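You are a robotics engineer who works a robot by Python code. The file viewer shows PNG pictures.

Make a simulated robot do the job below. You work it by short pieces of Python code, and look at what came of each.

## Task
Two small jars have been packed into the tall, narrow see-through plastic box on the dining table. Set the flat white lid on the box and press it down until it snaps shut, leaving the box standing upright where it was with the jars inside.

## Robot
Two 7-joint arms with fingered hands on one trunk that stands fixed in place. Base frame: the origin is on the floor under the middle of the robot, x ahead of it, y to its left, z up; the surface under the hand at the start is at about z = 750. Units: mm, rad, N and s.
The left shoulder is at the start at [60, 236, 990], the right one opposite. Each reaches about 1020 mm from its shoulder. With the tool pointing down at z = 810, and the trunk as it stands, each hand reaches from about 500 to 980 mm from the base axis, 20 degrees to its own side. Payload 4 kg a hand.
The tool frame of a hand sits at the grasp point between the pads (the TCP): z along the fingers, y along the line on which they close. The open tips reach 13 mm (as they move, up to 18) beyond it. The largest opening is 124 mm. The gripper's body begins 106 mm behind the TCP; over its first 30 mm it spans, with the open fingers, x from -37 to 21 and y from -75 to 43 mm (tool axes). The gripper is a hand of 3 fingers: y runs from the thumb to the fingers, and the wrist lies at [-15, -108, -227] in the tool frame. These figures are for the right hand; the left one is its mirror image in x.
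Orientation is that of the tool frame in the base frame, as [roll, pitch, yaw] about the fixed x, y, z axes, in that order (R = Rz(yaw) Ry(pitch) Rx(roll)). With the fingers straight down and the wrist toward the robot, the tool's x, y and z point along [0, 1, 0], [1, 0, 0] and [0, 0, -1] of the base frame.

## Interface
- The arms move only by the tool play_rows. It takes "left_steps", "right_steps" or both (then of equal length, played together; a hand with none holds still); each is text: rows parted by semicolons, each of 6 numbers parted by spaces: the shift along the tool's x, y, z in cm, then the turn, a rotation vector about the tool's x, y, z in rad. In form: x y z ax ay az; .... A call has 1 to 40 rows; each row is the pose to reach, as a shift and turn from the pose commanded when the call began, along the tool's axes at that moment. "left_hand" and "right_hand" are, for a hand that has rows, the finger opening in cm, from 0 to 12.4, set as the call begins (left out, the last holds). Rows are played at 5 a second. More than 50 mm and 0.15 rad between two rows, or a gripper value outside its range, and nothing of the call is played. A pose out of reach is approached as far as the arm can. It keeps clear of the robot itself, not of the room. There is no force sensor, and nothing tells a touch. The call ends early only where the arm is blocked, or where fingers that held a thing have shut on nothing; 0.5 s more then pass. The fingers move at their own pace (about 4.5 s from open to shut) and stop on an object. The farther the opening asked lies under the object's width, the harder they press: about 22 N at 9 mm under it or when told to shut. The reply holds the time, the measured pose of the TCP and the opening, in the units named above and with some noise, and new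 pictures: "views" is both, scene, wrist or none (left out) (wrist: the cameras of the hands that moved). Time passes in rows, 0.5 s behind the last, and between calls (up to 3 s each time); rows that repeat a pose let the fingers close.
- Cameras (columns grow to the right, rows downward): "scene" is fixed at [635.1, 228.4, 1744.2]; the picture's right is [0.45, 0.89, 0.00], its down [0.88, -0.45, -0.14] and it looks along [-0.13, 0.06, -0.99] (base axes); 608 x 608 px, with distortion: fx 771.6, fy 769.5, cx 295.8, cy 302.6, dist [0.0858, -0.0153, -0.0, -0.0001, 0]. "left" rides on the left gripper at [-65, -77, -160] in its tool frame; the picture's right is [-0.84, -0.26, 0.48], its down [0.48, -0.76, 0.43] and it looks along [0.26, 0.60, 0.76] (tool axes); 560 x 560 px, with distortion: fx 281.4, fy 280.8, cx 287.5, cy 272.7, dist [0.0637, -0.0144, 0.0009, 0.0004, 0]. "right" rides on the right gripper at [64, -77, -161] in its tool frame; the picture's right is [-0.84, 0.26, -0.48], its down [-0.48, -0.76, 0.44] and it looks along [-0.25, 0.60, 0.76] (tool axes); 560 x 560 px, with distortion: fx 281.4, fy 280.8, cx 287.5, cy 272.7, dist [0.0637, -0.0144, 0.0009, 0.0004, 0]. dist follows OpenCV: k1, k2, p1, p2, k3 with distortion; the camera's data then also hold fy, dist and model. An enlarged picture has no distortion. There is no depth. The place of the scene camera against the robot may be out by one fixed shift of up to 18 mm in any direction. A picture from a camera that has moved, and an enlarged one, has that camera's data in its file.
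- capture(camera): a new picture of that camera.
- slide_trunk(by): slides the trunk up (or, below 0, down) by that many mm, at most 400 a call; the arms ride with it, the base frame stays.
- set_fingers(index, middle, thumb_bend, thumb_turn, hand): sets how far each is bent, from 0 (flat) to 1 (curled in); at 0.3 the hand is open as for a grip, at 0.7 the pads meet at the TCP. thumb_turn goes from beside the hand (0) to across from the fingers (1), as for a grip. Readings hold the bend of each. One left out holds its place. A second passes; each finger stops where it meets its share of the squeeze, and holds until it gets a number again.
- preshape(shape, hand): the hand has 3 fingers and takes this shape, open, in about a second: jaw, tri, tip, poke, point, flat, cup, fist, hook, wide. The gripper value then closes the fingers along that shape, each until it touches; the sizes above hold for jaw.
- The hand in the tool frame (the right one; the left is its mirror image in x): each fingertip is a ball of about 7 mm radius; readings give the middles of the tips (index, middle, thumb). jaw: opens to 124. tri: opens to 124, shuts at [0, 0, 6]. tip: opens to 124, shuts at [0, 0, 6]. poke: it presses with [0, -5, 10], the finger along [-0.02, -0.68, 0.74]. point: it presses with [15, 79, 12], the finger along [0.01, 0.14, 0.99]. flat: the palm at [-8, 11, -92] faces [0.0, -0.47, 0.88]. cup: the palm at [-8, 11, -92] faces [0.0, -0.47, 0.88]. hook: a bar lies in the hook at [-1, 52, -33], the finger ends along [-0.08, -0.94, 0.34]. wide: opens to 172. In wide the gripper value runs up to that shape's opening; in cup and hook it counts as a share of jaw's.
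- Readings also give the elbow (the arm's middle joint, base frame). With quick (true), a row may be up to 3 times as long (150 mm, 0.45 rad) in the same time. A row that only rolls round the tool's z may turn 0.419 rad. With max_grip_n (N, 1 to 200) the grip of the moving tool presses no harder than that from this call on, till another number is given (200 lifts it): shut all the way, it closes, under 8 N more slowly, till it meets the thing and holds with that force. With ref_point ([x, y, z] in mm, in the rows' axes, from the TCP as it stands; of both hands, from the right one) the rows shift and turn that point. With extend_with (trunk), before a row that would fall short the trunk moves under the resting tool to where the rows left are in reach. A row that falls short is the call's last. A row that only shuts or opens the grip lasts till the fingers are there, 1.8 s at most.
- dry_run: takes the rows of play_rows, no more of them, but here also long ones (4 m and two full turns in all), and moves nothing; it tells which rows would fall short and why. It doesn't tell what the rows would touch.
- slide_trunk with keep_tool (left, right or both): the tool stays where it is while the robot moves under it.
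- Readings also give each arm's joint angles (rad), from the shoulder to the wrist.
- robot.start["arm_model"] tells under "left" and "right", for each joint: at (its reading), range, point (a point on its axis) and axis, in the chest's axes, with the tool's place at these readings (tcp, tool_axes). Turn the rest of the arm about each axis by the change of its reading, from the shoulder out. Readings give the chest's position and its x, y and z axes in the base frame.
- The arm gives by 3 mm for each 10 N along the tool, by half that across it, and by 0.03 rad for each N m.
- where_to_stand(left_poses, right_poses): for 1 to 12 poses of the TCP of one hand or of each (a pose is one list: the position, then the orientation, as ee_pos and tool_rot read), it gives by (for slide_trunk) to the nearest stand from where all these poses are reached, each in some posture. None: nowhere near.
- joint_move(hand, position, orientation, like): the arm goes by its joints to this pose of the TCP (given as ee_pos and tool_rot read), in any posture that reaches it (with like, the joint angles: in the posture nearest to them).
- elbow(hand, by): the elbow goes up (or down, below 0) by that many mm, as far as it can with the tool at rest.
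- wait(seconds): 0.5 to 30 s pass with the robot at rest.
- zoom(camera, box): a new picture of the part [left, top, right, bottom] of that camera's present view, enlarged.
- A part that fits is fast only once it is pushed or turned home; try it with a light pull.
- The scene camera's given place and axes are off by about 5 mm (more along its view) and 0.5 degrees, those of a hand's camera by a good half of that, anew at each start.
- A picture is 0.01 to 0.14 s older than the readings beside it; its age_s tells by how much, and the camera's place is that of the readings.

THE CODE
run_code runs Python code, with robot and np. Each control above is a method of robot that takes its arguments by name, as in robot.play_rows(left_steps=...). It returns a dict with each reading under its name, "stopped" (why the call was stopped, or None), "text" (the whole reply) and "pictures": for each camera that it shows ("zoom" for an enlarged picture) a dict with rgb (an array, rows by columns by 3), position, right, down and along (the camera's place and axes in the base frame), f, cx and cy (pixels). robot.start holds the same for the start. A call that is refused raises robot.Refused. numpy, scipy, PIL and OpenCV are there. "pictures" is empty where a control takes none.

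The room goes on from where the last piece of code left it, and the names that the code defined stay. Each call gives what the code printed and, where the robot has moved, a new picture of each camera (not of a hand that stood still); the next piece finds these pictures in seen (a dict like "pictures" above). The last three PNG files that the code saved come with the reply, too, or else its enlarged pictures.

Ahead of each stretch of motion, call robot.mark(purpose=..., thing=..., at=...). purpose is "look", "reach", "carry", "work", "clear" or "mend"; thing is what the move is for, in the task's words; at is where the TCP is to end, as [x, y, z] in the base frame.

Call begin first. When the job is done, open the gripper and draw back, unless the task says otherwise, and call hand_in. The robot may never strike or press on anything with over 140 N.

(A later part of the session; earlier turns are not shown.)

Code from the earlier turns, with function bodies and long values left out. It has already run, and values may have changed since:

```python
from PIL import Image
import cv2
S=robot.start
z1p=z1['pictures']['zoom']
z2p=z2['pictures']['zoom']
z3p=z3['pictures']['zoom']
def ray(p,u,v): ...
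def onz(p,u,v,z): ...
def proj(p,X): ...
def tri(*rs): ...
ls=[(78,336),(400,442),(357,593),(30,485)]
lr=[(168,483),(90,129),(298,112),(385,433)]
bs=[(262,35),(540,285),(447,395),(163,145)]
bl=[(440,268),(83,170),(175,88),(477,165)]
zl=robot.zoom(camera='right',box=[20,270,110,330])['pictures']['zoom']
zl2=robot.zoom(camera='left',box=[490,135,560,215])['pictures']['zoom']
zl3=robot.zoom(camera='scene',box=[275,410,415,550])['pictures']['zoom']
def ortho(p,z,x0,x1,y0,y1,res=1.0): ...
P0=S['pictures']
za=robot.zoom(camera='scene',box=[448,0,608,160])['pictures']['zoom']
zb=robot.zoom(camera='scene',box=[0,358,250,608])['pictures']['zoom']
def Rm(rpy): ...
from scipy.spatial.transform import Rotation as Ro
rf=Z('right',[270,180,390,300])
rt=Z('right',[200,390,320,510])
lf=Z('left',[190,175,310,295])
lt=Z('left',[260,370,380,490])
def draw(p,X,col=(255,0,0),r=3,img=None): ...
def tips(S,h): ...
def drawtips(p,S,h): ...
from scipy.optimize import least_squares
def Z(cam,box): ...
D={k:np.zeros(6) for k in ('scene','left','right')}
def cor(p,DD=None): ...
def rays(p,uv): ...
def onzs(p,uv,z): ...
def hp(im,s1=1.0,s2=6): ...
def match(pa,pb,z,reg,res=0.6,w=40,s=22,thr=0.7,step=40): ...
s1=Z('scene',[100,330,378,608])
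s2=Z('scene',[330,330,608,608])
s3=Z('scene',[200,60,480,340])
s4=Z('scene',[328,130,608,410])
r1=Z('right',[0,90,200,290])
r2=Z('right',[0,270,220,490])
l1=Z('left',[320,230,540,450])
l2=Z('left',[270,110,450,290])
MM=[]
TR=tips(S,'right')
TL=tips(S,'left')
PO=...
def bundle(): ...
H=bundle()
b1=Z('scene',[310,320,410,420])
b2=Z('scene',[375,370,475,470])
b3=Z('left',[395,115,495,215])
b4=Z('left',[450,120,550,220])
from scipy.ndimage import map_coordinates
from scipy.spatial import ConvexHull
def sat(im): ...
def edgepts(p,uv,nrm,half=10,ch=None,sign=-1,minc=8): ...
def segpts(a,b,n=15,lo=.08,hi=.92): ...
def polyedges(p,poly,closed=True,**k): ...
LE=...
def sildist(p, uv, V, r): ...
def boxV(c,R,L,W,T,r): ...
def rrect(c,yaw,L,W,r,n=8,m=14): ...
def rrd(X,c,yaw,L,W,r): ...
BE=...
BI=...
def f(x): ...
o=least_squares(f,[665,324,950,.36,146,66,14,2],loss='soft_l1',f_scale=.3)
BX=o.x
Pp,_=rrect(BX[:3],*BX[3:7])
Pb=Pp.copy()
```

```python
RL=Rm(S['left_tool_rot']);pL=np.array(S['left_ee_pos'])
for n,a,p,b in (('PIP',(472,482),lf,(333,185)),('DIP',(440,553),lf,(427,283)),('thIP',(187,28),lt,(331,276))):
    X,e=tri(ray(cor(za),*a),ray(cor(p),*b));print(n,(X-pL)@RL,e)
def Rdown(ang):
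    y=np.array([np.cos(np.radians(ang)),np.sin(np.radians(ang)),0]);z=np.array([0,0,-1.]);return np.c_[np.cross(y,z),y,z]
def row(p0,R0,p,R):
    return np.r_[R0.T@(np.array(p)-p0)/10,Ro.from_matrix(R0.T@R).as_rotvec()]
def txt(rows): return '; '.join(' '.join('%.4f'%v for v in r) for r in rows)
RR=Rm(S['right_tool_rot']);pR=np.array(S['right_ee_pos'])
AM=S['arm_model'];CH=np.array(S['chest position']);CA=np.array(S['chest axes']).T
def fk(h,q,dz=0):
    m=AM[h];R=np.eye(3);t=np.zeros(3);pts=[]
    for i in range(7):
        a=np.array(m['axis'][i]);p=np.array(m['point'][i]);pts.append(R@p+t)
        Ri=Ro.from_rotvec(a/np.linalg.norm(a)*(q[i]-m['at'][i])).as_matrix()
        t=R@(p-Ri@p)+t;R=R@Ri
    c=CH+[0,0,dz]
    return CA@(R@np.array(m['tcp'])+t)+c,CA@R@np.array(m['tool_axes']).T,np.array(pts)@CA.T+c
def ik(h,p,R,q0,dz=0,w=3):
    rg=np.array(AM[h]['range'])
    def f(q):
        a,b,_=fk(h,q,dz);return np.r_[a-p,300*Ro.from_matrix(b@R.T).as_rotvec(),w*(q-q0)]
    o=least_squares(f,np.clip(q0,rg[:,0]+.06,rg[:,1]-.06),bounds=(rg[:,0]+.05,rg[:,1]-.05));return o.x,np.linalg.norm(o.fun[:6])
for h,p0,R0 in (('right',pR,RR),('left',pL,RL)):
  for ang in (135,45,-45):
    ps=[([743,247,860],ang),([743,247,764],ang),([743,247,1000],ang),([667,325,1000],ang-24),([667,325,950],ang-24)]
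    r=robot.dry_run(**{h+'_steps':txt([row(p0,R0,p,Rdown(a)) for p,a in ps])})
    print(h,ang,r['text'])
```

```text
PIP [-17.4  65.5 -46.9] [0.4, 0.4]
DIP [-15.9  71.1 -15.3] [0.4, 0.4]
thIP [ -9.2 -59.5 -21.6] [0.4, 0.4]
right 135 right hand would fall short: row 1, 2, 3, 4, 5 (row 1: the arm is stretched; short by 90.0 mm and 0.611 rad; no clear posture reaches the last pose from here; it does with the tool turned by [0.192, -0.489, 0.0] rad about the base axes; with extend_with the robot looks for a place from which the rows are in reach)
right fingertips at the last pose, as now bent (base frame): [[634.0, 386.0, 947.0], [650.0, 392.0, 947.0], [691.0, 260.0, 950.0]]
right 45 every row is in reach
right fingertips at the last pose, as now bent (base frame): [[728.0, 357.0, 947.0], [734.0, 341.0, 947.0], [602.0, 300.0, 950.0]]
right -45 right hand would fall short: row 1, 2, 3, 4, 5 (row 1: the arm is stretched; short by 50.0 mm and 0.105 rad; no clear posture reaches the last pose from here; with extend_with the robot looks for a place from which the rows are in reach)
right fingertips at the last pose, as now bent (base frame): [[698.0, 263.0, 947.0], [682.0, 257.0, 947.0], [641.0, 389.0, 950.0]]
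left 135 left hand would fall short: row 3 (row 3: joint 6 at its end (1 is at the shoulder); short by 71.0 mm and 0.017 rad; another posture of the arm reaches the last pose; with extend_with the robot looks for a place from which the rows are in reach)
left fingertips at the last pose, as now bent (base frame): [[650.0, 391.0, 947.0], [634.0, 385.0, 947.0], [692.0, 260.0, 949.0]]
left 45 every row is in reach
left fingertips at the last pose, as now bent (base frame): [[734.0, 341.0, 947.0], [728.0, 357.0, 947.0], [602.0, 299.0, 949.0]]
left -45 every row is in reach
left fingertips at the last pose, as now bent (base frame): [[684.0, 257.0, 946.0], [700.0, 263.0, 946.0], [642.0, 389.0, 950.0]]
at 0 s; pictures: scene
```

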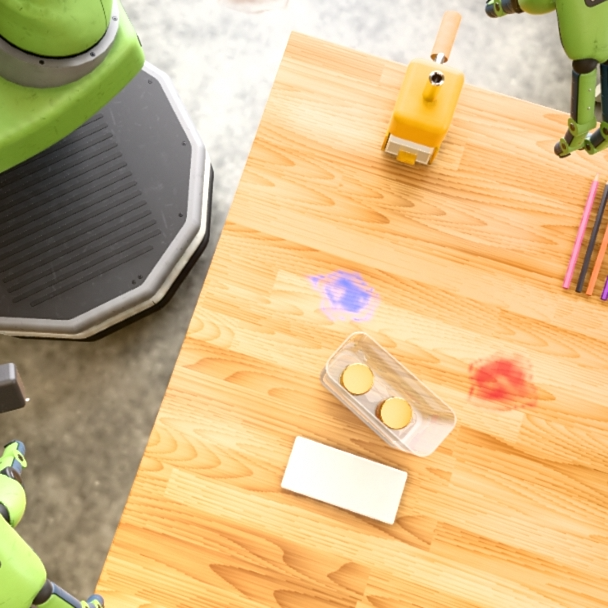

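```python
np.set_printoptions(precision=2,suppress=True,linewidth=170)
ea=np.array([1,1,0])/2**.5;eb=np.array([-1,1,0])/2**.5
LC=np.array([742.6,246.9,750.3]);BC=BX[:3].copy();BY=np.degrees(BX[3])
G=LC-14*ea
fa=np.array([np.cos(BX[3]),np.sin(BX[3]),0]);fb=np.array([-fa[1],fa[0],0])
Pl=BC-14*fa
def at(p,z): return np.array([p[0],p[1],z])
poses=[(at(G-20*eb,980),120),(at(G-15*eb,900),135),(at(G,764),135),(at(G-20*eb,990),120),(at(Pl,1000),BY+90),(at(Pl,960),BY+90)]
def rpy(R): return Ro.from_matrix(R).as_euler('xyz')
print(robot.where_to_stand(left_poses=[list(map(float,np.r_[p,rpy(Rdown(a))])) for p,a in poses])['text'])
for dz in (0,100,200):
    q=np.array(S['left_joint angles']);print('dz',dz)
    for t in np.linspace(0,1,12): q,e=ik('left',(pL+[0,0,dz])*(1-t)+t*poses[0][0],Rdown(120*t),q,dz)
    for p,a in poses:
        for _ in range(3): q,e=ik('left',p,Rdown(a),q,dz)
        pts=fk('left',q,dz)[2];print(q,round(e,1),pts[3].round(),pts[5].round(),pts[6].round())
```

```text
by: None
dz 0
[ 2.2  -1.29  1.57  1.25  0.35  1.49  1.78] 86.0 [ 317.    5. 1190.] [ 679.   95. 1203.] [ 670.  135. 1146.]
[ 2.2  -1.4   1.57  1.35  0.5   1.49  1.98] 106.0 [ 322.  -16. 1153.] [ 677.   98. 1133.] [ 662.  133. 1075.]
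[ 2.2  -1.42  1.78  1.53  0.48  1.22  2.08] 120.3 [ 323.  -23. 1141.] [ 654.  103. 1024.] [640. 138. 965.]
[ 2.2  -1.28  1.57  1.24  0.34  1.5   1.78] 86.3 [ 316.    8. 1195.] [ 678.   96. 1212.] [ 669.  136. 1155.]
[ 2.2  -1.12  1.57  1.44  0.17  1.33  1.55] 30.3 [ 303.   45. 1242.] [ 642.  199. 1226.] [ 631.  240. 1170.]
[ 2.2  -1.19  1.57  1.51  0.24  1.26  1.54] 32.5 [ 309.   29. 1223.] [ 640.  197. 1187.] [ 630.  238. 1132.]
dz 100
[-0.14  1.13  0.19  0.73 -0.94  1.89  2.4 ] 0.0 [ 431.  228. 1237.] [ 788.  122. 1207.] [ 767.  159. 1151.]
[-0.08  1.28  0.19  0.62 -0.85  1.91  2.63] 0.0 [ 449.  226. 1177.] [ 809.  140. 1127.] [ 779.  169. 1071.]
[-0.01  1.41  0.17  0.69 -0.86  1.72  2.71] 0.0 [ 458.  237. 1118.] [798. 150. 991.] [768. 180. 935.]
[-0.14  1.12  0.19  0.71 -0.94  1.91  2.39] 0.0 [ 430.  227. 1239.] [ 788.  122. 1217.] [ 767.  159. 1161.]
[ 0.02  0.7   0.2   1.42 -0.98  1.61  2.42] 0.0 [ 346.  330. 1352.] [ 679.  214. 1227.] [ 664.  253. 1171.]
[ 0.04  0.75  0.19  1.45 -1.    1.55  2.47] 0.0 [ 358.  331. 1338.] [ 679.  214. 1187.] [ 664.  253. 1131.]
dz 200
[-0.09  1.21  0.16  0.81 -0.93  1.74  2.49] 0.0 [ 443.  232. 1301.] [ 788.  122. 1207.] [ 767.  159. 1151.]
[-0.05  1.41  0.16  0.6  -0.85  1.8   2.66] 0.0 [ 457.  222. 1222.] [ 809.  140. 1127.] [ 779.  169. 1071.]
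[ 0.01  1.67  0.14  0.38 -0.87  1.7   2.63] 0.0 [ 451.  207. 1116.] [798. 150. 991.] [768. 180. 935.]
[-0.09  1.2   0.17  0.81 -0.93  1.76  2.49] 0.0 [ 442.  233. 1305.] [ 788.  122. 1217.] [ 767.  159. 1161.]
[ 0.06  0.82  0.17  1.48 -1.03  1.47  2.53] 0.0 [ 377.  330. 1414.] [ 679.  214. 1227.] [ 664.  253. 1171.]
[ 0.07  0.88  0.16  1.49 -1.05  1.41  2.57] 0.0 [ 390.  329. 1394.] [ 679.  214. 1187.] [ 664.  253. 1131.]
at 0 s; pictures: scene
```

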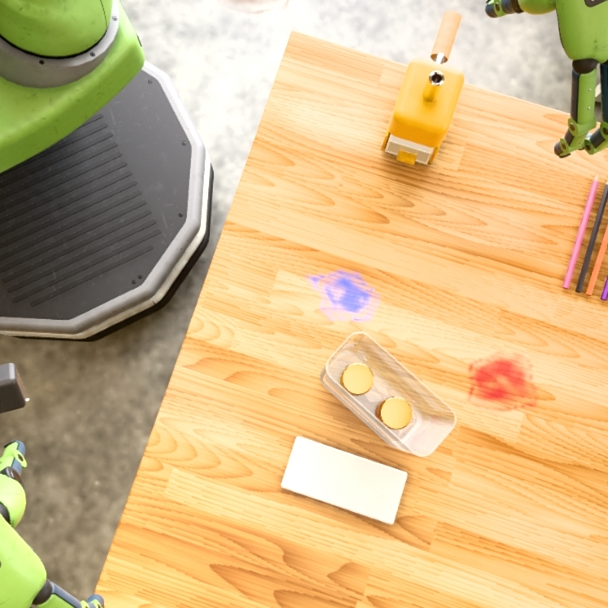

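```python
for p,a in poses:
    print(p,a,robot.where_to_stand(left_poses=[list(map(float,np.r_[p,rpy(Rdown(a))]))])['text'])
path=[([560,440,1090],30),([640,340,1060],65),([715,255,1010],95),(at(G-30*eb,950),112),(at(G-25*eb,890),124),(at(G-15*eb,830),133),(at(G-5*eb,790),135),(at(G,764),135),(at(G-10*eb,810),133),(at(G-25*eb,890),120),(at(G-20*eb,960),111),(at(G+10*eb,990),111),(at(Pl,990),111),(at(Pl,960),111)]
print(robot.dry_run(left_steps=txt([row(pL,RL,p,Rdown(a)) for p,a in path]))['text'])
for dz in (0,60):
    q=np.array(S['left_joint angles']);print('dz',dz);pp,aa=pL,0
    for p,a in path:
        for t in np.linspace(0,1,6)[1:]: q,e=ik('left',pp*(1-t)+t*np.array(p),Rdown(aa*(1-t)+t*a),q,dz)
        pp,aa=np.array(p),a
        pts=fk('left',q,dz)[2];print(q,round(e,1),pts[3].round(),pts[5].round(),pts[6].round())
```

```text
[746.84 222.86 980.  ] 120 by: None
[743.31 226.39 900.  ] 135 by: None
[732.7 237.  764. ] 135 by: None
[746.84 222.86 990.  ] 120 by: None
[ 654.08  320.02 1000.  ] 111.05315982847503 by: 200.0
[654.08 320.02 960.  ] 111.05315982847503 by: 200.0
every row is in reach
left fingertips at the last pose, as now bent (base frame): [[637.0, 386.0, 956.0], [621.0, 380.0, 956.0], [679.0, 255.0, 959.0]]
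dz 0
[ 0.42 -0.02  0.31  1.79 -0.75  0.8   0.69] 0.0 [  90.  373. 1364.] [ 459.  399. 1317.] [ 496.  420. 1261.]
[ 0.1   0.34  0.36  1.57 -1.13  1.36  1.64] 0.0 [ 228.  364. 1329.] [ 581.  249. 1287.] [ 599.  287. 1231.]
[-0.12  0.77  0.27  1.07 -1.09  1.77  2.06] 0.0 [ 361.  281. 1247.] [ 709.  146. 1237.] [ 706.  188. 1181.]
[-0.18  1.1   0.22  0.63 -1.04  1.95  2.2 ] 0.0 [ 423.  216. 1154.] [ 780.  110. 1177.] [ 764.  149. 1121.]
[-0.17  1.18  0.13  0.6  -0.88  1.96  2.39] 0.0 [ 436.  212. 1122.] [ 798.  122. 1117.] [ 774.  157. 1061.]
[-0.11  1.23  0.13  0.63 -0.82  1.93  2.57] 0.0 [ 444.  222. 1096.] [ 806.  137. 1057.] [ 777.  168. 1001.]
[-0.08  1.24  0.14  0.71 -0.8   1.85  2.65] 0.0 [ 446.  234. 1090.] [ 802.  147. 1017.] [772. 176. 961.]
[-0.06  1.25  0.13  0.76 -0.8   1.8   2.68] 0.0 [ 448.  239. 1084.] [798. 150. 991.] [768. 180. 935.]
[-0.1   1.23  0.13  0.69 -0.81  1.88  2.61] 0.0 [ 444.  229. 1096.] [ 802.  141. 1037.] [773. 172. 981.]
[-0.17  1.14  0.13  0.67 -0.91  1.91  2.36] 0.0 [ 431.  217. 1134.] [ 791.  118. 1117.] [ 770.  155. 1061.]
[-0.2   1.04  0.13  0.71 -0.96  1.91  2.19] 0.0 [ 413.  221. 1175.] [ 771.  117. 1187.] [ 756.  156. 1131.]
[-0.18  0.92  0.14  0.84 -0.96  1.9   2.21] 0.0 [ 392.  245. 1210.] [ 750.  138. 1217.] [ 735.  177. 1161.]
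[-0.07  0.63  0.14  1.3  -0.93  1.74  2.29] 0.0 [ 324.  315. 1278.] [ 679.  214. 1217.] [ 663.  253. 1161.]
[-0.06  0.65  0.14  1.35 -0.93  1.68  2.33] 0.0 [ 330.  317. 1272.] [ 679.  214. 1187.] [ 663.  253. 1131.]
dz 60
[ 0.41  0.01  0.26  1.91 -0.87  0.67  0.82] 0.0 [ 101.  379. 1421.] [ 459.  399. 1317.] [ 496.  420. 1261.]
[ 0.09  0.37  0.29  1.68 -1.16  1.25  1.74] 0.0 [ 239.  364. 1383.] [ 581.  249. 1287.] [ 599.  287. 1231.]
[-0.11  0.8   0.22  1.18 -1.06  1.65  2.14] 0.0 [ 368.  283. 1299.] [ 709.  146. 1237.] [ 706.  188. 1181.]
[-0.16  1.1   0.18  0.77 -0.98  1.84  2.3 ] 0.0 [ 426.  225. 1208.] [ 780.  110. 1177.] [ 764.  149. 1121.]
[-0.12  1.21  0.17  0.69 -0.91  1.87  2.48] 0.0 [ 442.  222. 1165.] [ 798.  122. 1117.] [ 774.  157. 1061.]
[-0.07  1.29  0.17  0.66 -0.85  1.85  2.63] 0.0 [ 451.  228. 1130.] [ 806.  137. 1057.] [ 777.  168. 1001.]
[-0.04  1.32  0.17  0.71 -0.84  1.79  2.69] 0.0 [ 453.  237. 1117.] [ 802.  147. 1017.] [772. 176. 961.]
[-0.02  1.34  0.17  0.73 -0.84  1.75  2.71] 0.0 [ 455.  240. 1107.] [798. 150. 991.] [768. 180. 935.]
[-0.06  1.3   0.17  0.7  -0.85  1.81  2.65] 0.0 [ 452.  233. 1126.] [ 802.  141. 1037.] [773. 172. 981.]
[-0.12  1.18  0.18  0.75 -0.93  1.82  2.44] 0.0 [ 439.  227. 1175.] [ 791.  118. 1117.] [ 770.  155. 1061.]
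[-0.15  1.05  0.19  0.84 -0.99  1.82  2.3 ] 0.0 [ 419.  235. 1224.] [ 771.  117. 1187.] [ 756.  156. 1131.]
[-0.13  0.94  0.19  0.97 -0.98  1.81  2.31] 0.0 [ 399.  259. 1259.] [ 750.  138. 1217.] [ 735.  177. 1161.]
[-0.    0.68  0.19  1.39 -0.97  1.65  2.38] 0.0 [ 338.  326. 1322.] [ 679.  214. 1217.] [ 663.  253. 1161.]
[ 0.01  0.7   0.18  1.42 -0.97  1.6   2.42] 0.0 [ 346.  327. 1313.] [ 679.  214. 1187.] [ 663.  253. 1131.]
at 0 s; pictures: scene
```

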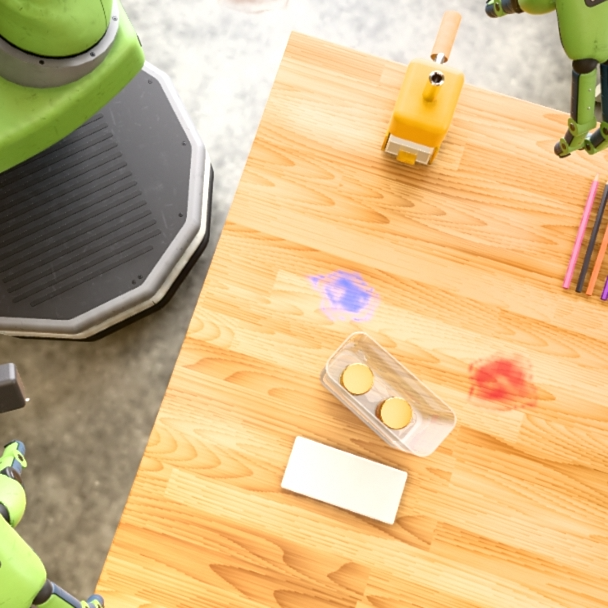

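```python
from scipy.interpolate import PchipInterpolator, CubicSpline
CMD={'left':(pL.copy(),RL.copy()),'right':(pR.copy(),RR.copy())}
def Rl(ang,lean=0): return Ro.from_rotvec(-fb*lean).as_matrix()@Rdown(ang)
def smooth(wp,vmax=36,wmax=.135):
    # wp rows: x y z yaw(deg) lean(rad); eased spline
    wp=np.array(wp,float);dd=np.diff(wp,axis=0)
    seg=np.maximum(np.linalg.norm(dd[:,:3],axis=1)/vmax,np.hypot(np.radians(dd[:,3]),dd[:,4])/wmax)
    s=np.r_[0,np.cumsum(seg)];sp=PchipInterpolator(s,wp)
    n=int(np.ceil(s[-1]))+3;v=np.minimum(1,np.minimum((np.arange(n)+.7)/2.7,(n-np.arange(n)-.3)/4))
    while v.sum()<s[-1]: n+=1;v=np.minimum(1,np.minimum((np.arange(n)+.7)/2.7,(n-np.arange(n)-.3)/4))
    W=sp(np.cumsum(v)/v.sum()*s[-1]);return [(w[:3],Rl(w[3],w[4])) for w in W]
def play(h,ps,grip=None,dry=False,**k):
    p0,R0=CMD[h];a={h+'_steps':txt([row(p0,R0,p,R) for p,R in ps])}
    if dry: return robot.dry_run(**a)['text']
    if grip is not None: a[h+'_hand']=grip
    r=robot.play_rows(**a,**k);CMD[h]=(np.array(ps[-1][0],float),ps[-1][1])
    print('stopped',r['stopped']);print({kk:v for kk,v in r.items() if kk.startswith(h) or kk in('time','chest position')})
    return r
pre=at(G-7*eb,795)
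ps=smooth([[*pL,0,0],[560,440,1090,30,.05],[640,340,1060,62,.1],[715,255,1010,92,.14],[*at(G-32*eb,945),113,.15],[*at(G-27*eb,880),126,.11],[*pre,135,0]])
t=play('left',ps,dry=True);print(len(ps),t)
if t.startswith('every'):
    robot.mark(purpose='reach',thing='flat white lid',at=[float(v) for v in at(G,764)])
    r=play('left',ps,grip=8.0)
```

```text
22 every row is in reach
left fingertips at the last pose, as now bent (base frame): [[695.0, 286.0, 791.0], [683.0, 274.0, 791.0], [787.0, 183.0, 794.0]]
stopped None
{'time': 5.7, 'left_ee_pos': [738.9, 232.1, 796.5], 'left_tool_rot': [-3.141, 0.005, -2.352], 'left_gripper_width': 80.3, 'left_shape': 'jaw', 'left_bend': [0.44, 0.44, 0.44, 0.99], 'left_fingertips': [[-8.2, 47.1, 5.4], [9.0, 47.0, 5.1], [-1.3, -48.3, 5.4]], 'left_joint angles': [-0.075, 1.22, 0.166, 0.731, -0.82, 1.864, 2.67], 'left_elbow': [444.5, 236.8, 1095.0], "left joints allow a turn about the tool's z of": [4.712, -0.175], 'chest position': [2.7, -0.5, 989.1]}
at 6 s; pictures: scene, left
```

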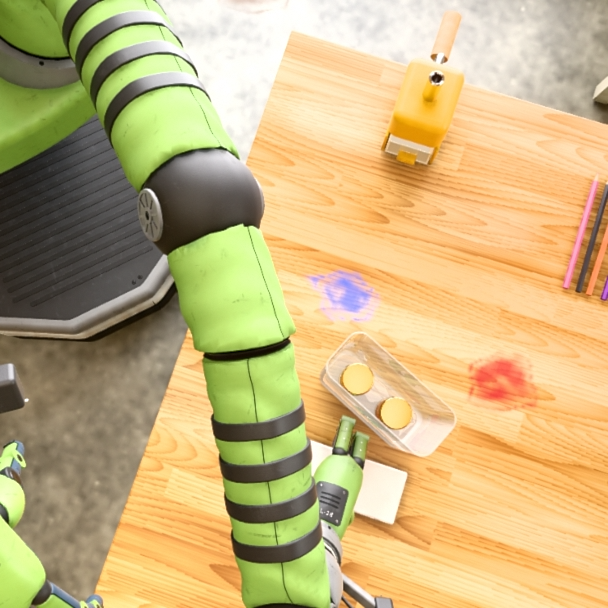

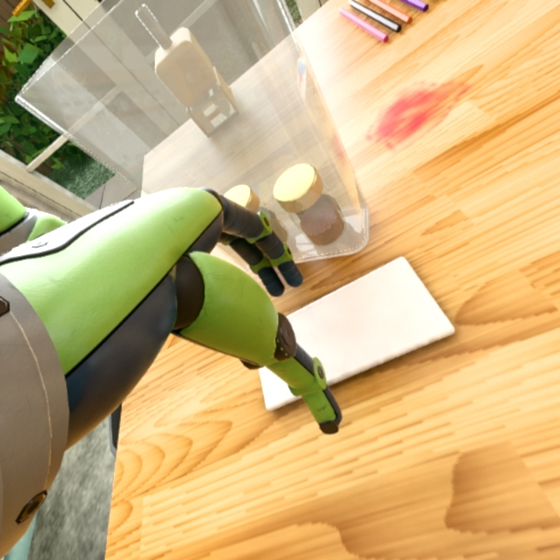

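```python
S1=r
l3=Z('left',[330,290,560,520]);l4=Z('left',[350,80,560,290]);l5=Z('left',[140,380,320,560]);l6=Z('left',[250,220,470,440])
lf2=Z('left',[220,210,320,310]);lt2=Z('left',[275,350,375,450])
for pa,pb in ((s1,l3),(s2,l3),(s2,l4),(s4,l4),(s1,l5),(r2,l3),(r2,l5)):
    m=match(pa,pb,H,(500,1000,0,650),res=.4,w=36,s=16,step=36)
    print(len(m),np.mean([x[4] for x in m],0) if m else '')
    if len(m)>2: MM.append((pa,pb,np.array([x[0] for x in m]),np.array([x[1] for x in m])))
LV=boxV(LC,Rm([0,0,np.radians(45.03)]),146.8,66.3,7,0)
Image.fromarray(np.hstack([draw(cor(l6),LV,r=2),drawtips(cor(lf2),S1,'left'),drawtips(cor(lt2),S1,'left')])).save('a.png')
l7=Z('left',[385,245,485,345]);sz=Z('scene',[300,390,440,530])
Image.fromarray(np.hstack([l7['rgb'],drawtips(cor(sz),S1,'left')[:560]])).save('b.png')
```

```text
10 [ 1.28 -3.87]
12 [ 1.29 -3.97]
77 [ 1.53 -4.01]
22 [ 1.57 -3.86]
47 [ 1.28 -3.79]
0 
47 [ 1.27 -3.79]
at 6 s; pictures: a.png, b.png
```

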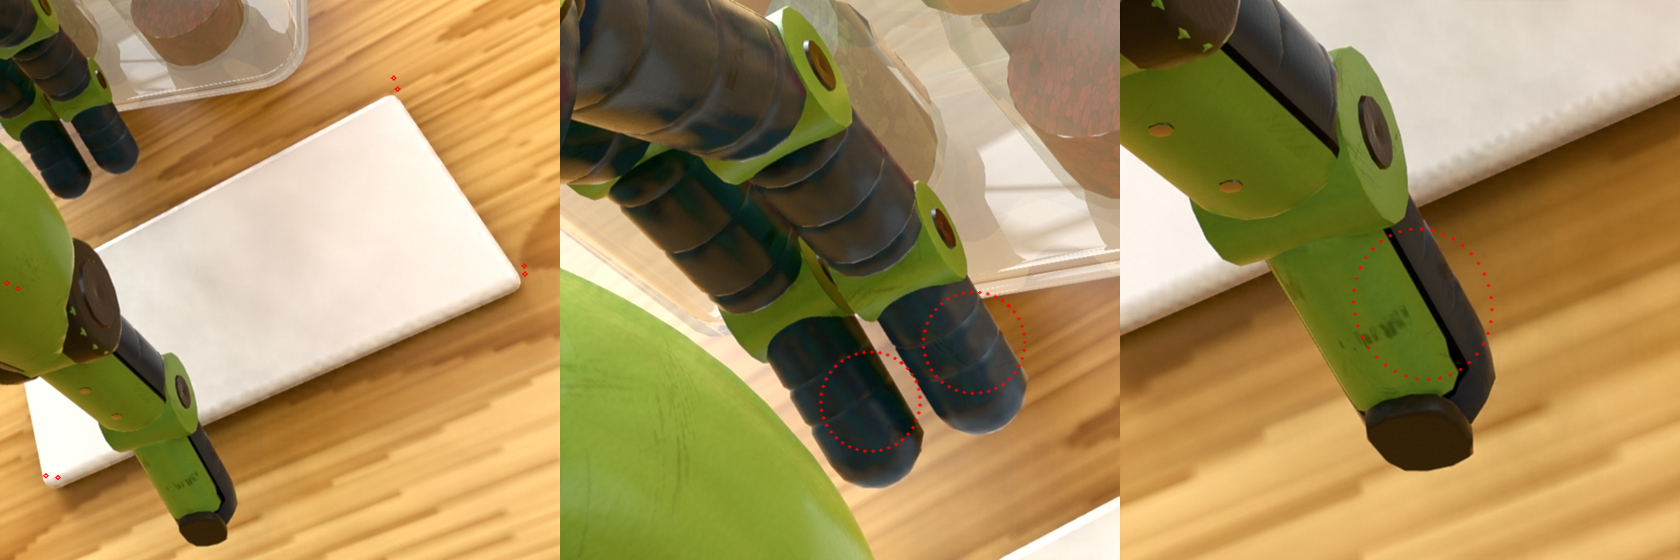

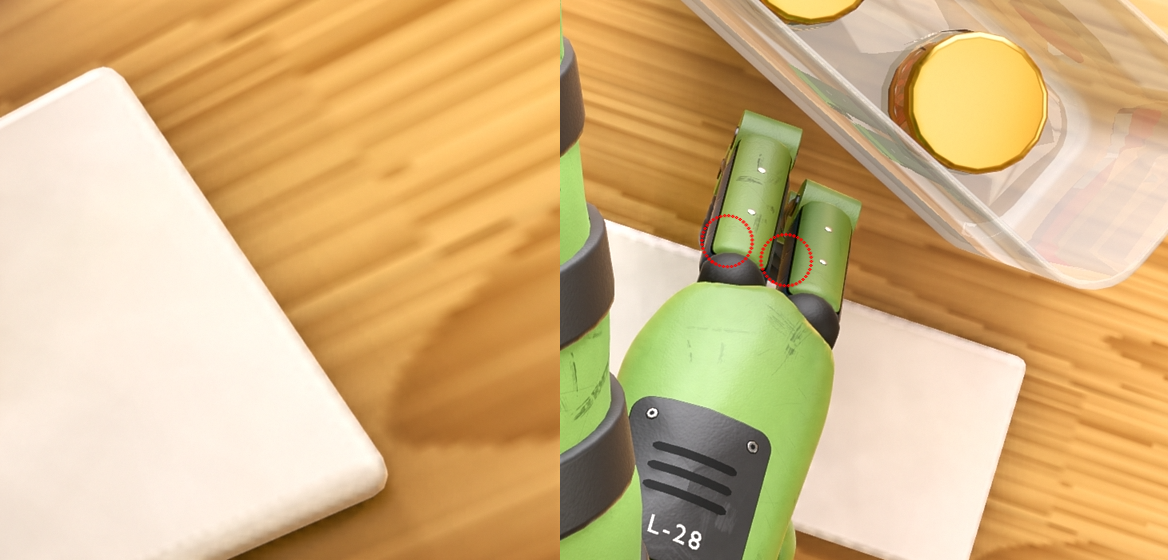

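```python
def rel(p,S,h='left'):
    R=Rm(S[h+'_tool_rot']);return (p['position']-np.array(S[h+'_ee_pos']))@R,np.array([p['right'],p['down'],p['along']])@R
np.set_printoptions(precision=3)
print(rel(lf,S));print(rel(lf2,S1));print(rel(seen['left'],S1))
for i in range(3):
    c=robot.capture(camera='left');print(c['text'],c['pictures']['left']['position'],c['pictures']['left']['along'])
print({k:v for k,v in lf2.items() if k!='rgb'},{k:v for k,v in lf.items() if k!='rgb'})
lf3=Z('left',[190,175,310,295])
Image.fromarray(np.hstack([drawtips(cor(lf),S,'left'),drawtips(cor(lf3),S1,'left'),drawtips(lf3,S1,'left')])).save('a.png')
```

```text
(array([ -66.007,  -75.57 , -160.848]), array([[-0.837, -0.256,  0.483],
       [ 0.483, -0.759,  0.436],
       [ 0.256,  0.598,  0.759]]))
(array([ -63.896,  -79.344, -159.936]), array([[-0.837, -0.258,  0.483],
       [ 0.485, -0.759,  0.435],
       [ 0.254,  0.598,  0.76 ]]))
(array([ -63.896,  -79.344, -159.936]), array([[-0.837, -0.258,  0.483],
       [ 0.485, -0.759,  0.435],
       [ 0.254,  0.598,  0.76 ]]))
taken [839.6 221.1 956.8] [-0.601  0.243 -0.762]
taken [839.6 221.1 956.8] [-0.601  0.243 -0.762]
taken [839.6 221.1 956.8] [-0.601  0.243 -0.762]
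{'position': array([839.6, 221.1, 956.8]), 'right': array([ 0.774,  0.414, -0.478]), 'down': array([ 0.199, -0.877, -0.437]), 'along': array([-0.601,  0.243, -0.762]), 'f': 1576.1, 'cx': 377.3, 'cy': 350.8, 'age_s': 0.031, 'cam': 'left'} {'position': array([ 397.4,  478.9, 1261.6]), 'right': array([-0.256, -0.838, -0.481]), 'down': array([-0.76 ,  0.482, -0.435]), 'along': array([ 0.597,  0.254, -0.761]), 'f': 1317.7, 'cx': 453.8, 'cy': 455.3, 'age_s': 0.026, 'cam': 'left'}
at 6 s; pictures: a.png
```

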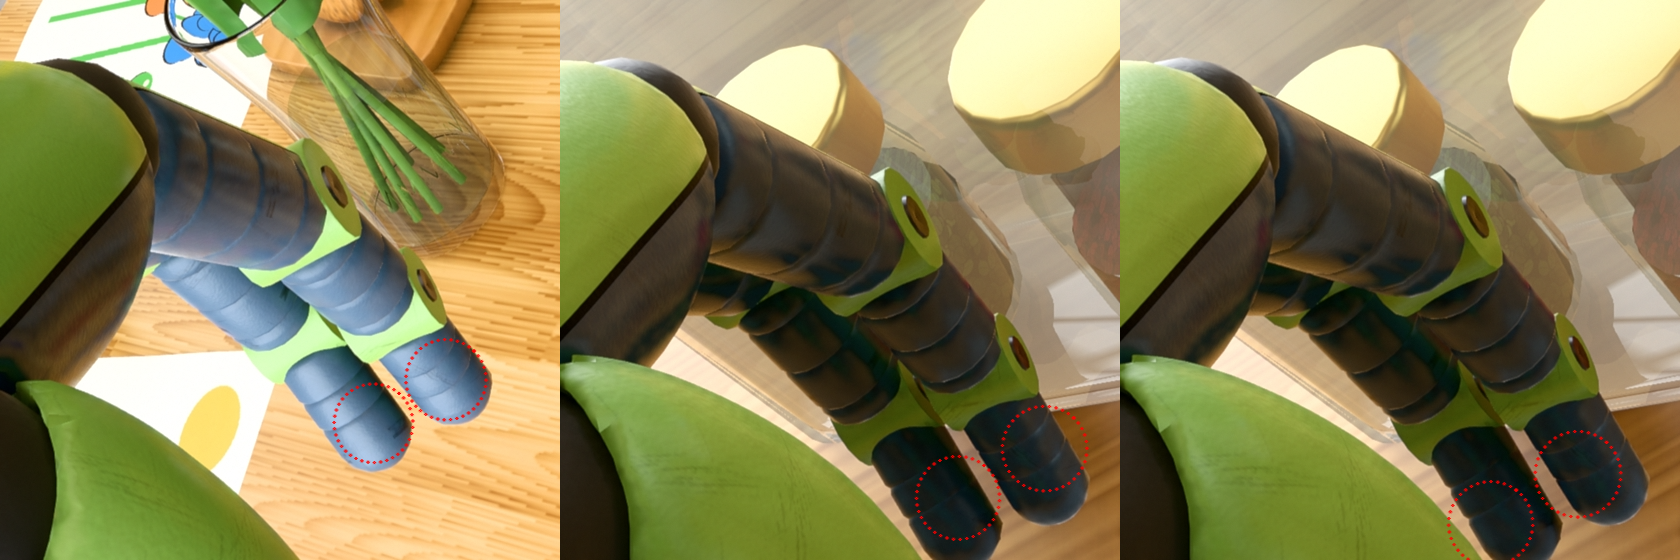

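```python
D['ls']=np.zeros(3)
def cor(p,DD=None):
    DD=DD or D;d=DD[p['cam']]
    M=np.array([p['right'],p['down'],p['along']],float).T
    U,_,Vt=np.linalg.svd(M);M=U@Vt
    q=dict(p); q['position']=np.array(p['position'])+M@d[:3]+(DD['ls'] if p['cam']=='left' else 0)
    M2=M@Ro.from_rotvec(d[3:]/1000).as_matrix()
    q['right'],q['down'],q['along']=M2.T
    return q
T1=tips(S1,'left')
PO+=[(lf2,(412,382),T1[0],.7),(lf2,(310,436),T1[1],.7),(lt2,(305,355),T1[2],1.0)]
def bundle():
    def f(x):
        DD={'scene':x[0:6],'left':x[6:12],'right':x[12:18],'ls':np.r_[x[19:21],0]};h=x[18]
        r=[x[0:3]/[8,8,10],x[3:6]/8,x[6:9]/4,x[9:12]/5,x[12:15]/4,x[15:18]/5,[(h-750)/8],(x[19:21]-[-1.45,1.83])/.3]
        for pa,pb,ua,ub in MM:
            e=(onzs(cor(pa,DD),ua,h)-onzs(cor(pb,DD),ub,h))[:,:2].ravel()
            r.append(e/0.3*min(1,(20/len(ua))**.5))
        for p,uv,X,s in PO:
            q=cor(p,DD);r.append(np.cross(X-q['position'],rays(q,uv)[0])/s)
        return np.concatenate(r)
    o=least_squares(f,np.r_[np.zeros(18),750,0,0],loss='soft_l1',f_scale=2)
    x=o.x;D.update({'scene':x[0:6],'left':x[6:12],'right':x[12:18],'ls':np.r_[x[19:21],0]})
    sd=np.sqrt(np.diag(np.linalg.inv(o.jac.T@o.jac)))
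    print(D,x[18],'sd',sd,'rms',np.sqrt((o.fun**2).mean()),o.fun[-3*len(PO):])
    return x[18]
np.set_printoptions(precision=2)
H=bundle()
LE2=LE+[(l7,polyedges(l7,[(0,116),(112,62),(393,485),(225,560)],False)),(l6,polyedges(l6,[(110,244),(396,93),(523,286),(210,418)],False,half=6))]
for r_ in (1.5,2,2.5,3):
  def f(x): return np.concatenate([sildist(cor(p),uv,boxV(x[:3],Rm([0,0,x[3]]),x[4],x[5],x[6],r_),r_) for p,uv in LE2])
  o=least_squares(f,[743,247,753,.785,147,66,7],loss='soft_l1',f_scale=.3);print(r_,o.x,np.degrees(o.x[3]),o.fun.std())
def fbox(x):
    c=np.array(x[:3])
    return np.concatenate([rrd(onzs(cor(p),uv,x[2]),c,*x[3:7]) for p,uv in BE]+[rrd(onzs(cor(p),uv,x[2]),c,*x[3:7])+x[7] for p,uv in BI])
o=least_squares(fbox,BX,loss='soft_l1',f_scale=.3);print(o.x,np.degrees(o.x[3]),o.fun.std());BX=o.x
R1=Rm(S1['left_tool_rot']);p1=np.array(S1['left_ee_pos'])
# knuckle place
for n,uv,xx in (('PIP',(260,65),-17.4),('DIP',(383,227),-15.9)):
    o_,d_=ray(cor(lf2),*uv);o_=(o_-p1)@R1;d_=d_@R1;print(n,o_+d_*(xx-o_[0])/d_[0])
K=onzs(cor(sz),[(301,202),(242,128)],838);print((K-p1)@R1,rrd(K,BX[:3],*BX[3:7]))
```

```text
{'scene': array([ 1.17,  4.44,  1.11,  0.  ,  3.4 , -3.28]), 'left': array([-3.12,  1.19, -2.66, -3.24, -3.22,  0.23]), 'right': array([ 1.85,  1.11,  7.24,  3.87,  1.28, -2.48]), 'ls': array([-1.57,  1.95,  0.  ])} 747.5072461372273 sd [1.11 1.08 0.66 1.02 1.13 1.07 0.37 0.3  0.41 0.59 0.67 0.84 0.52 0.4  0.66 1.02 1.23 0.92 0.49 0.23 0.21] rms 0.3246968386623576 [-0.46 -0.24 -0.31 -0.04 -0.81  0.33  0.97  1.08 -0.41  0.43 -0.9   0.09  2.12 -1.08  1.41 -0.75  0.65  0.19 -1.05 -0.28  0.25 -0.89  0.    0.14  0.98  1.09 -0.48 -1.3
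 -0.59  0.79 -0.48 -0.62  0.25 -0.12 -0.43  0.1 ]
1.5 [742.41 247.17 751.54   0.79 146.52  66.16   5.91] 45.056862323381466 0.11630924522381866
2 [742.41 247.17 751.53   0.79 146.54  66.19   6.59] 45.05743975843667 0.11764512606245693
2.5 [742.42 247.18 751.51   0.79 146.57  66.21   7.27] 45.05803676747125 0.11960923607815886
3 [742.42 247.18 751.5    0.79 146.6   66.24   7.95] 45.05865499364047 0.12217021762724682
[666.75 325.24 949.56   0.37 140.29  59.84  14.99   1.78] 21.084153210194795 0.12475462365760301
PIP [-17.4   64.73 -40.26]
DIP [-15.9   59.48  -9.72]
[[-19.05  68.8  -41.45]
 [  1.61  82.5  -41.56]] [12.43  8.38]
at 6 s; pictures: none, as the robot has not moved
```

```python
LC=np.array([742.42,247.18,751.5]);BC=BX[:3].copy();BY=np.degrees(BX[3])
G=LC-16*ea-4.5*eb
off=np.array(S1['left_ee_pos'])-CMD['left'][0];print(off)
def line(h,p,R,n,hold=0):
    p0,R0=CMD[h];w=Ro.from_matrix(R0.T@R).as_rotvec()
    t=(1-np.cos(np.pi*np.arange(1,n+1)/n))/2
    return [(p0+(np.array(p)-p0)*s,R0@Ro.from_rotvec(w*s).as_matrix()) for s in t]+[(np.array(p,float),R)]*hold
robot.mark(purpose='reach',thing='flat white lid',at=[float(v) for v in at(G,760.3)])
r=play('left',line('left',at(G,760.2)-off*.85,Rdown(135),6));S2=r
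print(at(G,760.2))
a1=Z('left',[220,210,340,330]);a2=Z('left',[270,345,390,465]);sz=Z('scene',[300,390,440,530])
Image.fromarray(np.hstack([a1['rgb'],a2['rgb'],sz['rgb'][:560]])).save('a.png')
```

```text
[1.25 0.05 1.5 ]
stopped None
{'time': 7.2, 'left_ee_pos': [733.8, 232.1, 761.9], 'left_tool_rot': [3.138, 0.007, -2.352], 'left_gripper_width': 80.1, 'left_shape': 'jaw', 'left_bend': [0.45, 0.44, 0.44, 0.99], 'left_fingertips': [[-8.3, 46.0, 5.0], [9.0, 47.0, 5.1], [-1.3, -48.3, 5.4]], 'left_joint angles': [-0.061, 1.241, 0.154, 0.775, -0.813, 1.806, 2.7], 'left_elbow': [445.9, 237.2, 1087.5], "left joints allow a turn about the tool's z of": [2.443, -0.349], 'chest position': [2.5, -0.6, 989.3]}
[734.29 232.68 760.2 ]
at 7 s; pictures: scene, left, a.png
```

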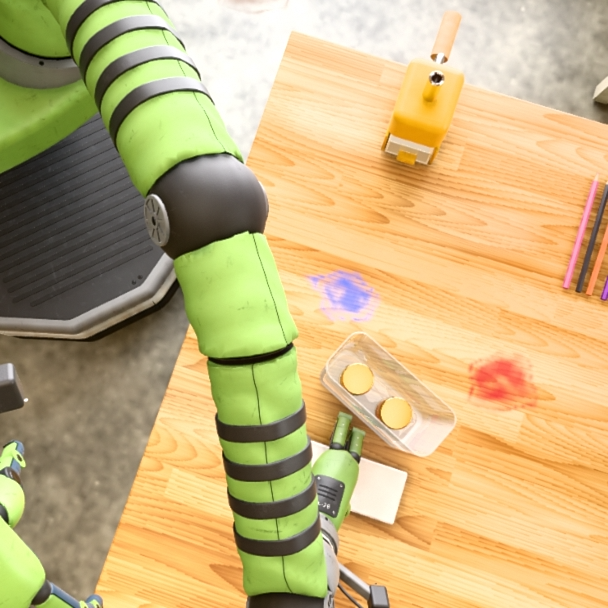

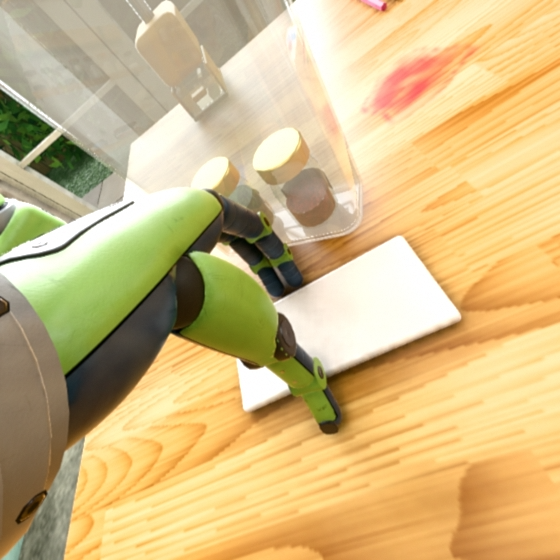

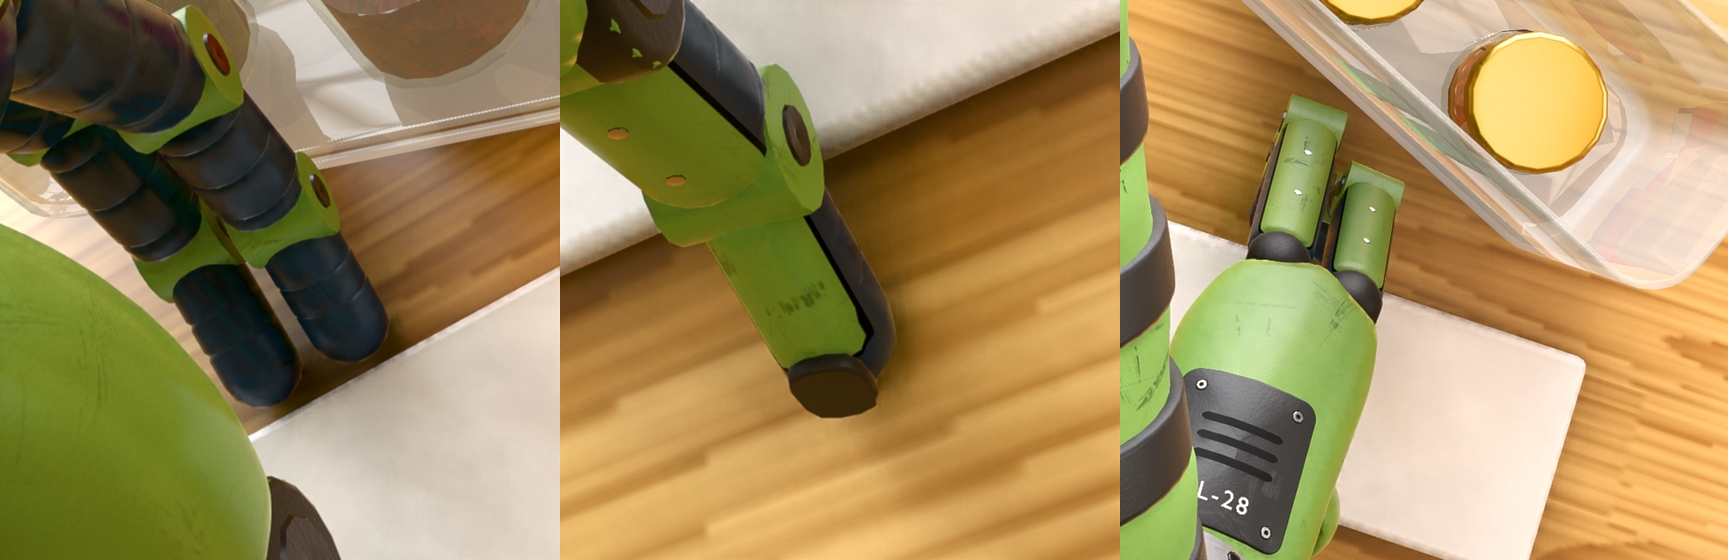

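```python
robot.mark(purpose='reach',thing='flat white lid',at=[float(v) for v in at(G,761)])
p0,R0=CMD['left']
r=play('left',[(p0+[0,0,.6],R0)]*5,grip=5.5);S3=r
a1=Z('left',[220,210,340,330]);a2=Z('left',[270,335,390,455]);a3=Z('left',[230,205,475,450])
Image.fromarray(np.hstack([a1['rgb'],a2['rgb'],a3['rgb']])).save('a.png')
```

```text
stopped None
{'time': 9.2, 'left_ee_pos': [733.6, 233.0, 762.5], 'left_tool_rot': [-3.137, 0.005, -2.35], 'left_gripper_width': 61.7, 'left_shape': 'jaw', 'left_bend': [0.5, 0.5, 0.5, 1.0], 'left_fingertips': [[-8.2, 37.7, 5.0], [9.3, 38.8, 4.5], [-0.2, -39.6, 6.1]], 'left_joint angles': [-0.059, 1.236, 0.157, 0.782, -0.81, 1.799, 2.705], 'left_elbow': [448.4, 240.2, 1087.4], "left joints allow a turn about the tool's z of": [2.443, -0.349], 'chest position': [2.4, -0.6, 989.1]}
at 9 s; pictures: scene, left, a.png
```

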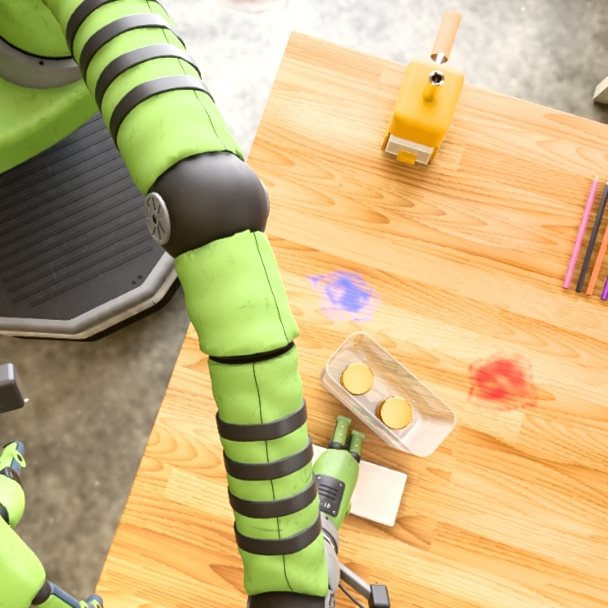

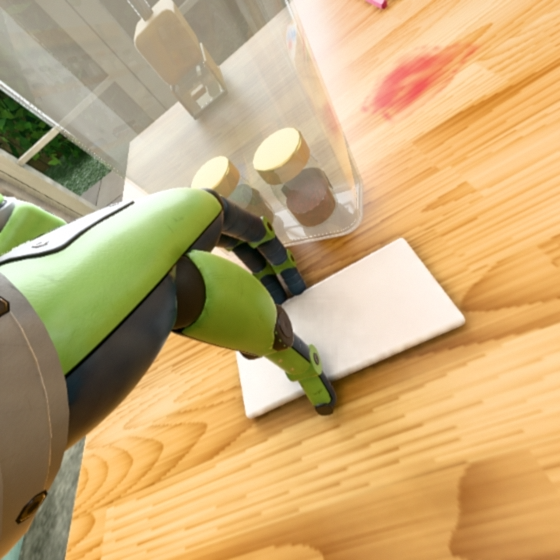

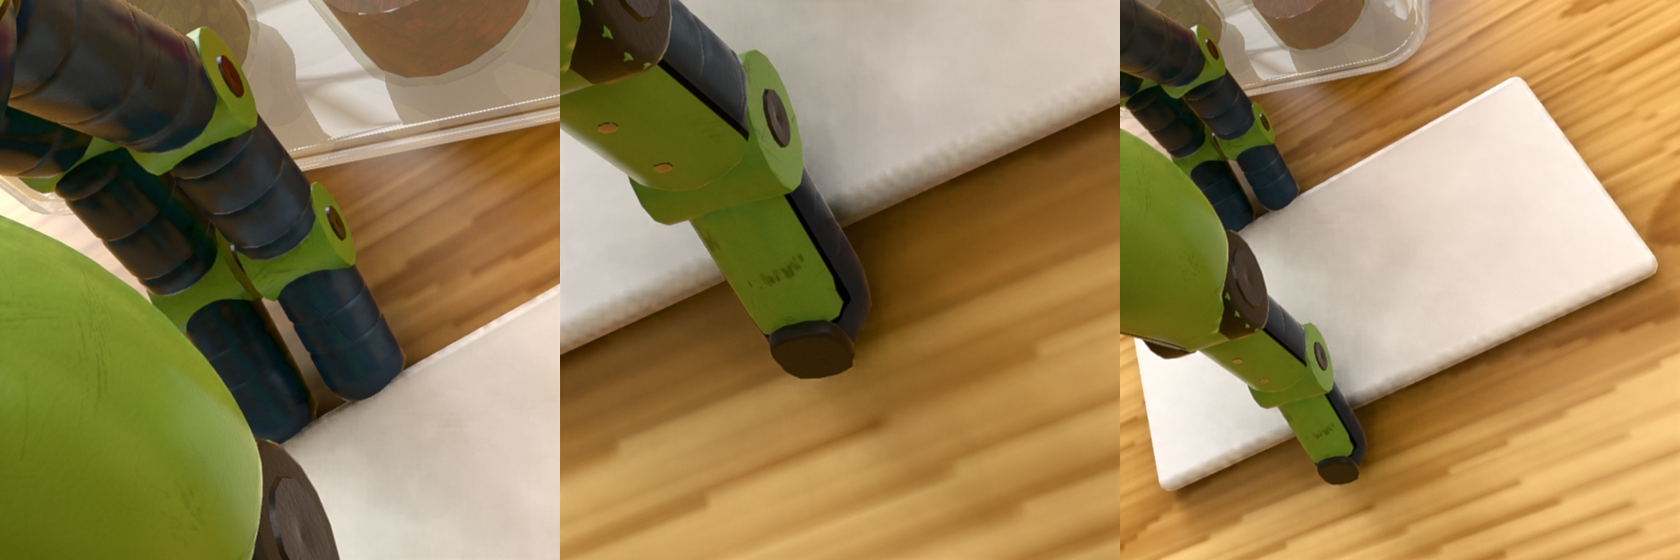

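```python
fa=np.array([np.cos(BX[3]),np.sin(BX[3]),0]);fb=np.array([-fa[1],fa[0],0])
Pl=BC-16*fa
robot.mark(purpose='carry',thing='flat white lid',at=[float(v) for v in at(Pl,963)])
a3_0=a3
r=play('left',line('left',at(G-10*eb,800),Rdown(134),5));S4=r
a1=Z('left',[220,210,340,330]);a2=Z('left',[270,335,390,455]);a3=Z('left',[230,205,475,450])
Image.fromarray(np.hstack([a1['rgb'],a2['rgb'],a3['rgb']])).save('a.png')
c1=Z('right',[0,200,140,340]);Image.fromarray(c1['rgb']).save('b.png')
```

```text
stopped None
{'time': 10.7, 'left_ee_pos': [741.4, 225.1, 802.4], 'left_tool_rot': [3.139, 0.001, -2.371], 'left_gripper_width': 61.7, 'left_shape': 'jaw', 'left_bend': [0.5, 0.5, 0.5, 1.0], 'left_fingertips': [[-8.2, 37.7, 5.0], [9.1, 37.3, 4.9], [-0.8, -38.5, 7.4]], 'left_joint angles': [-0.096, 1.237, 0.143, 0.686, -0.81, 1.88, 2.632], 'left_elbow': [446.4, 227.4, 1092.0], "left joints allow a turn about the tool's z of": [4.712, -0.175], 'chest position': [2.7, -0.6, 989.1]}
at 11 s; pictures: scene, left, a.png, b.png
```

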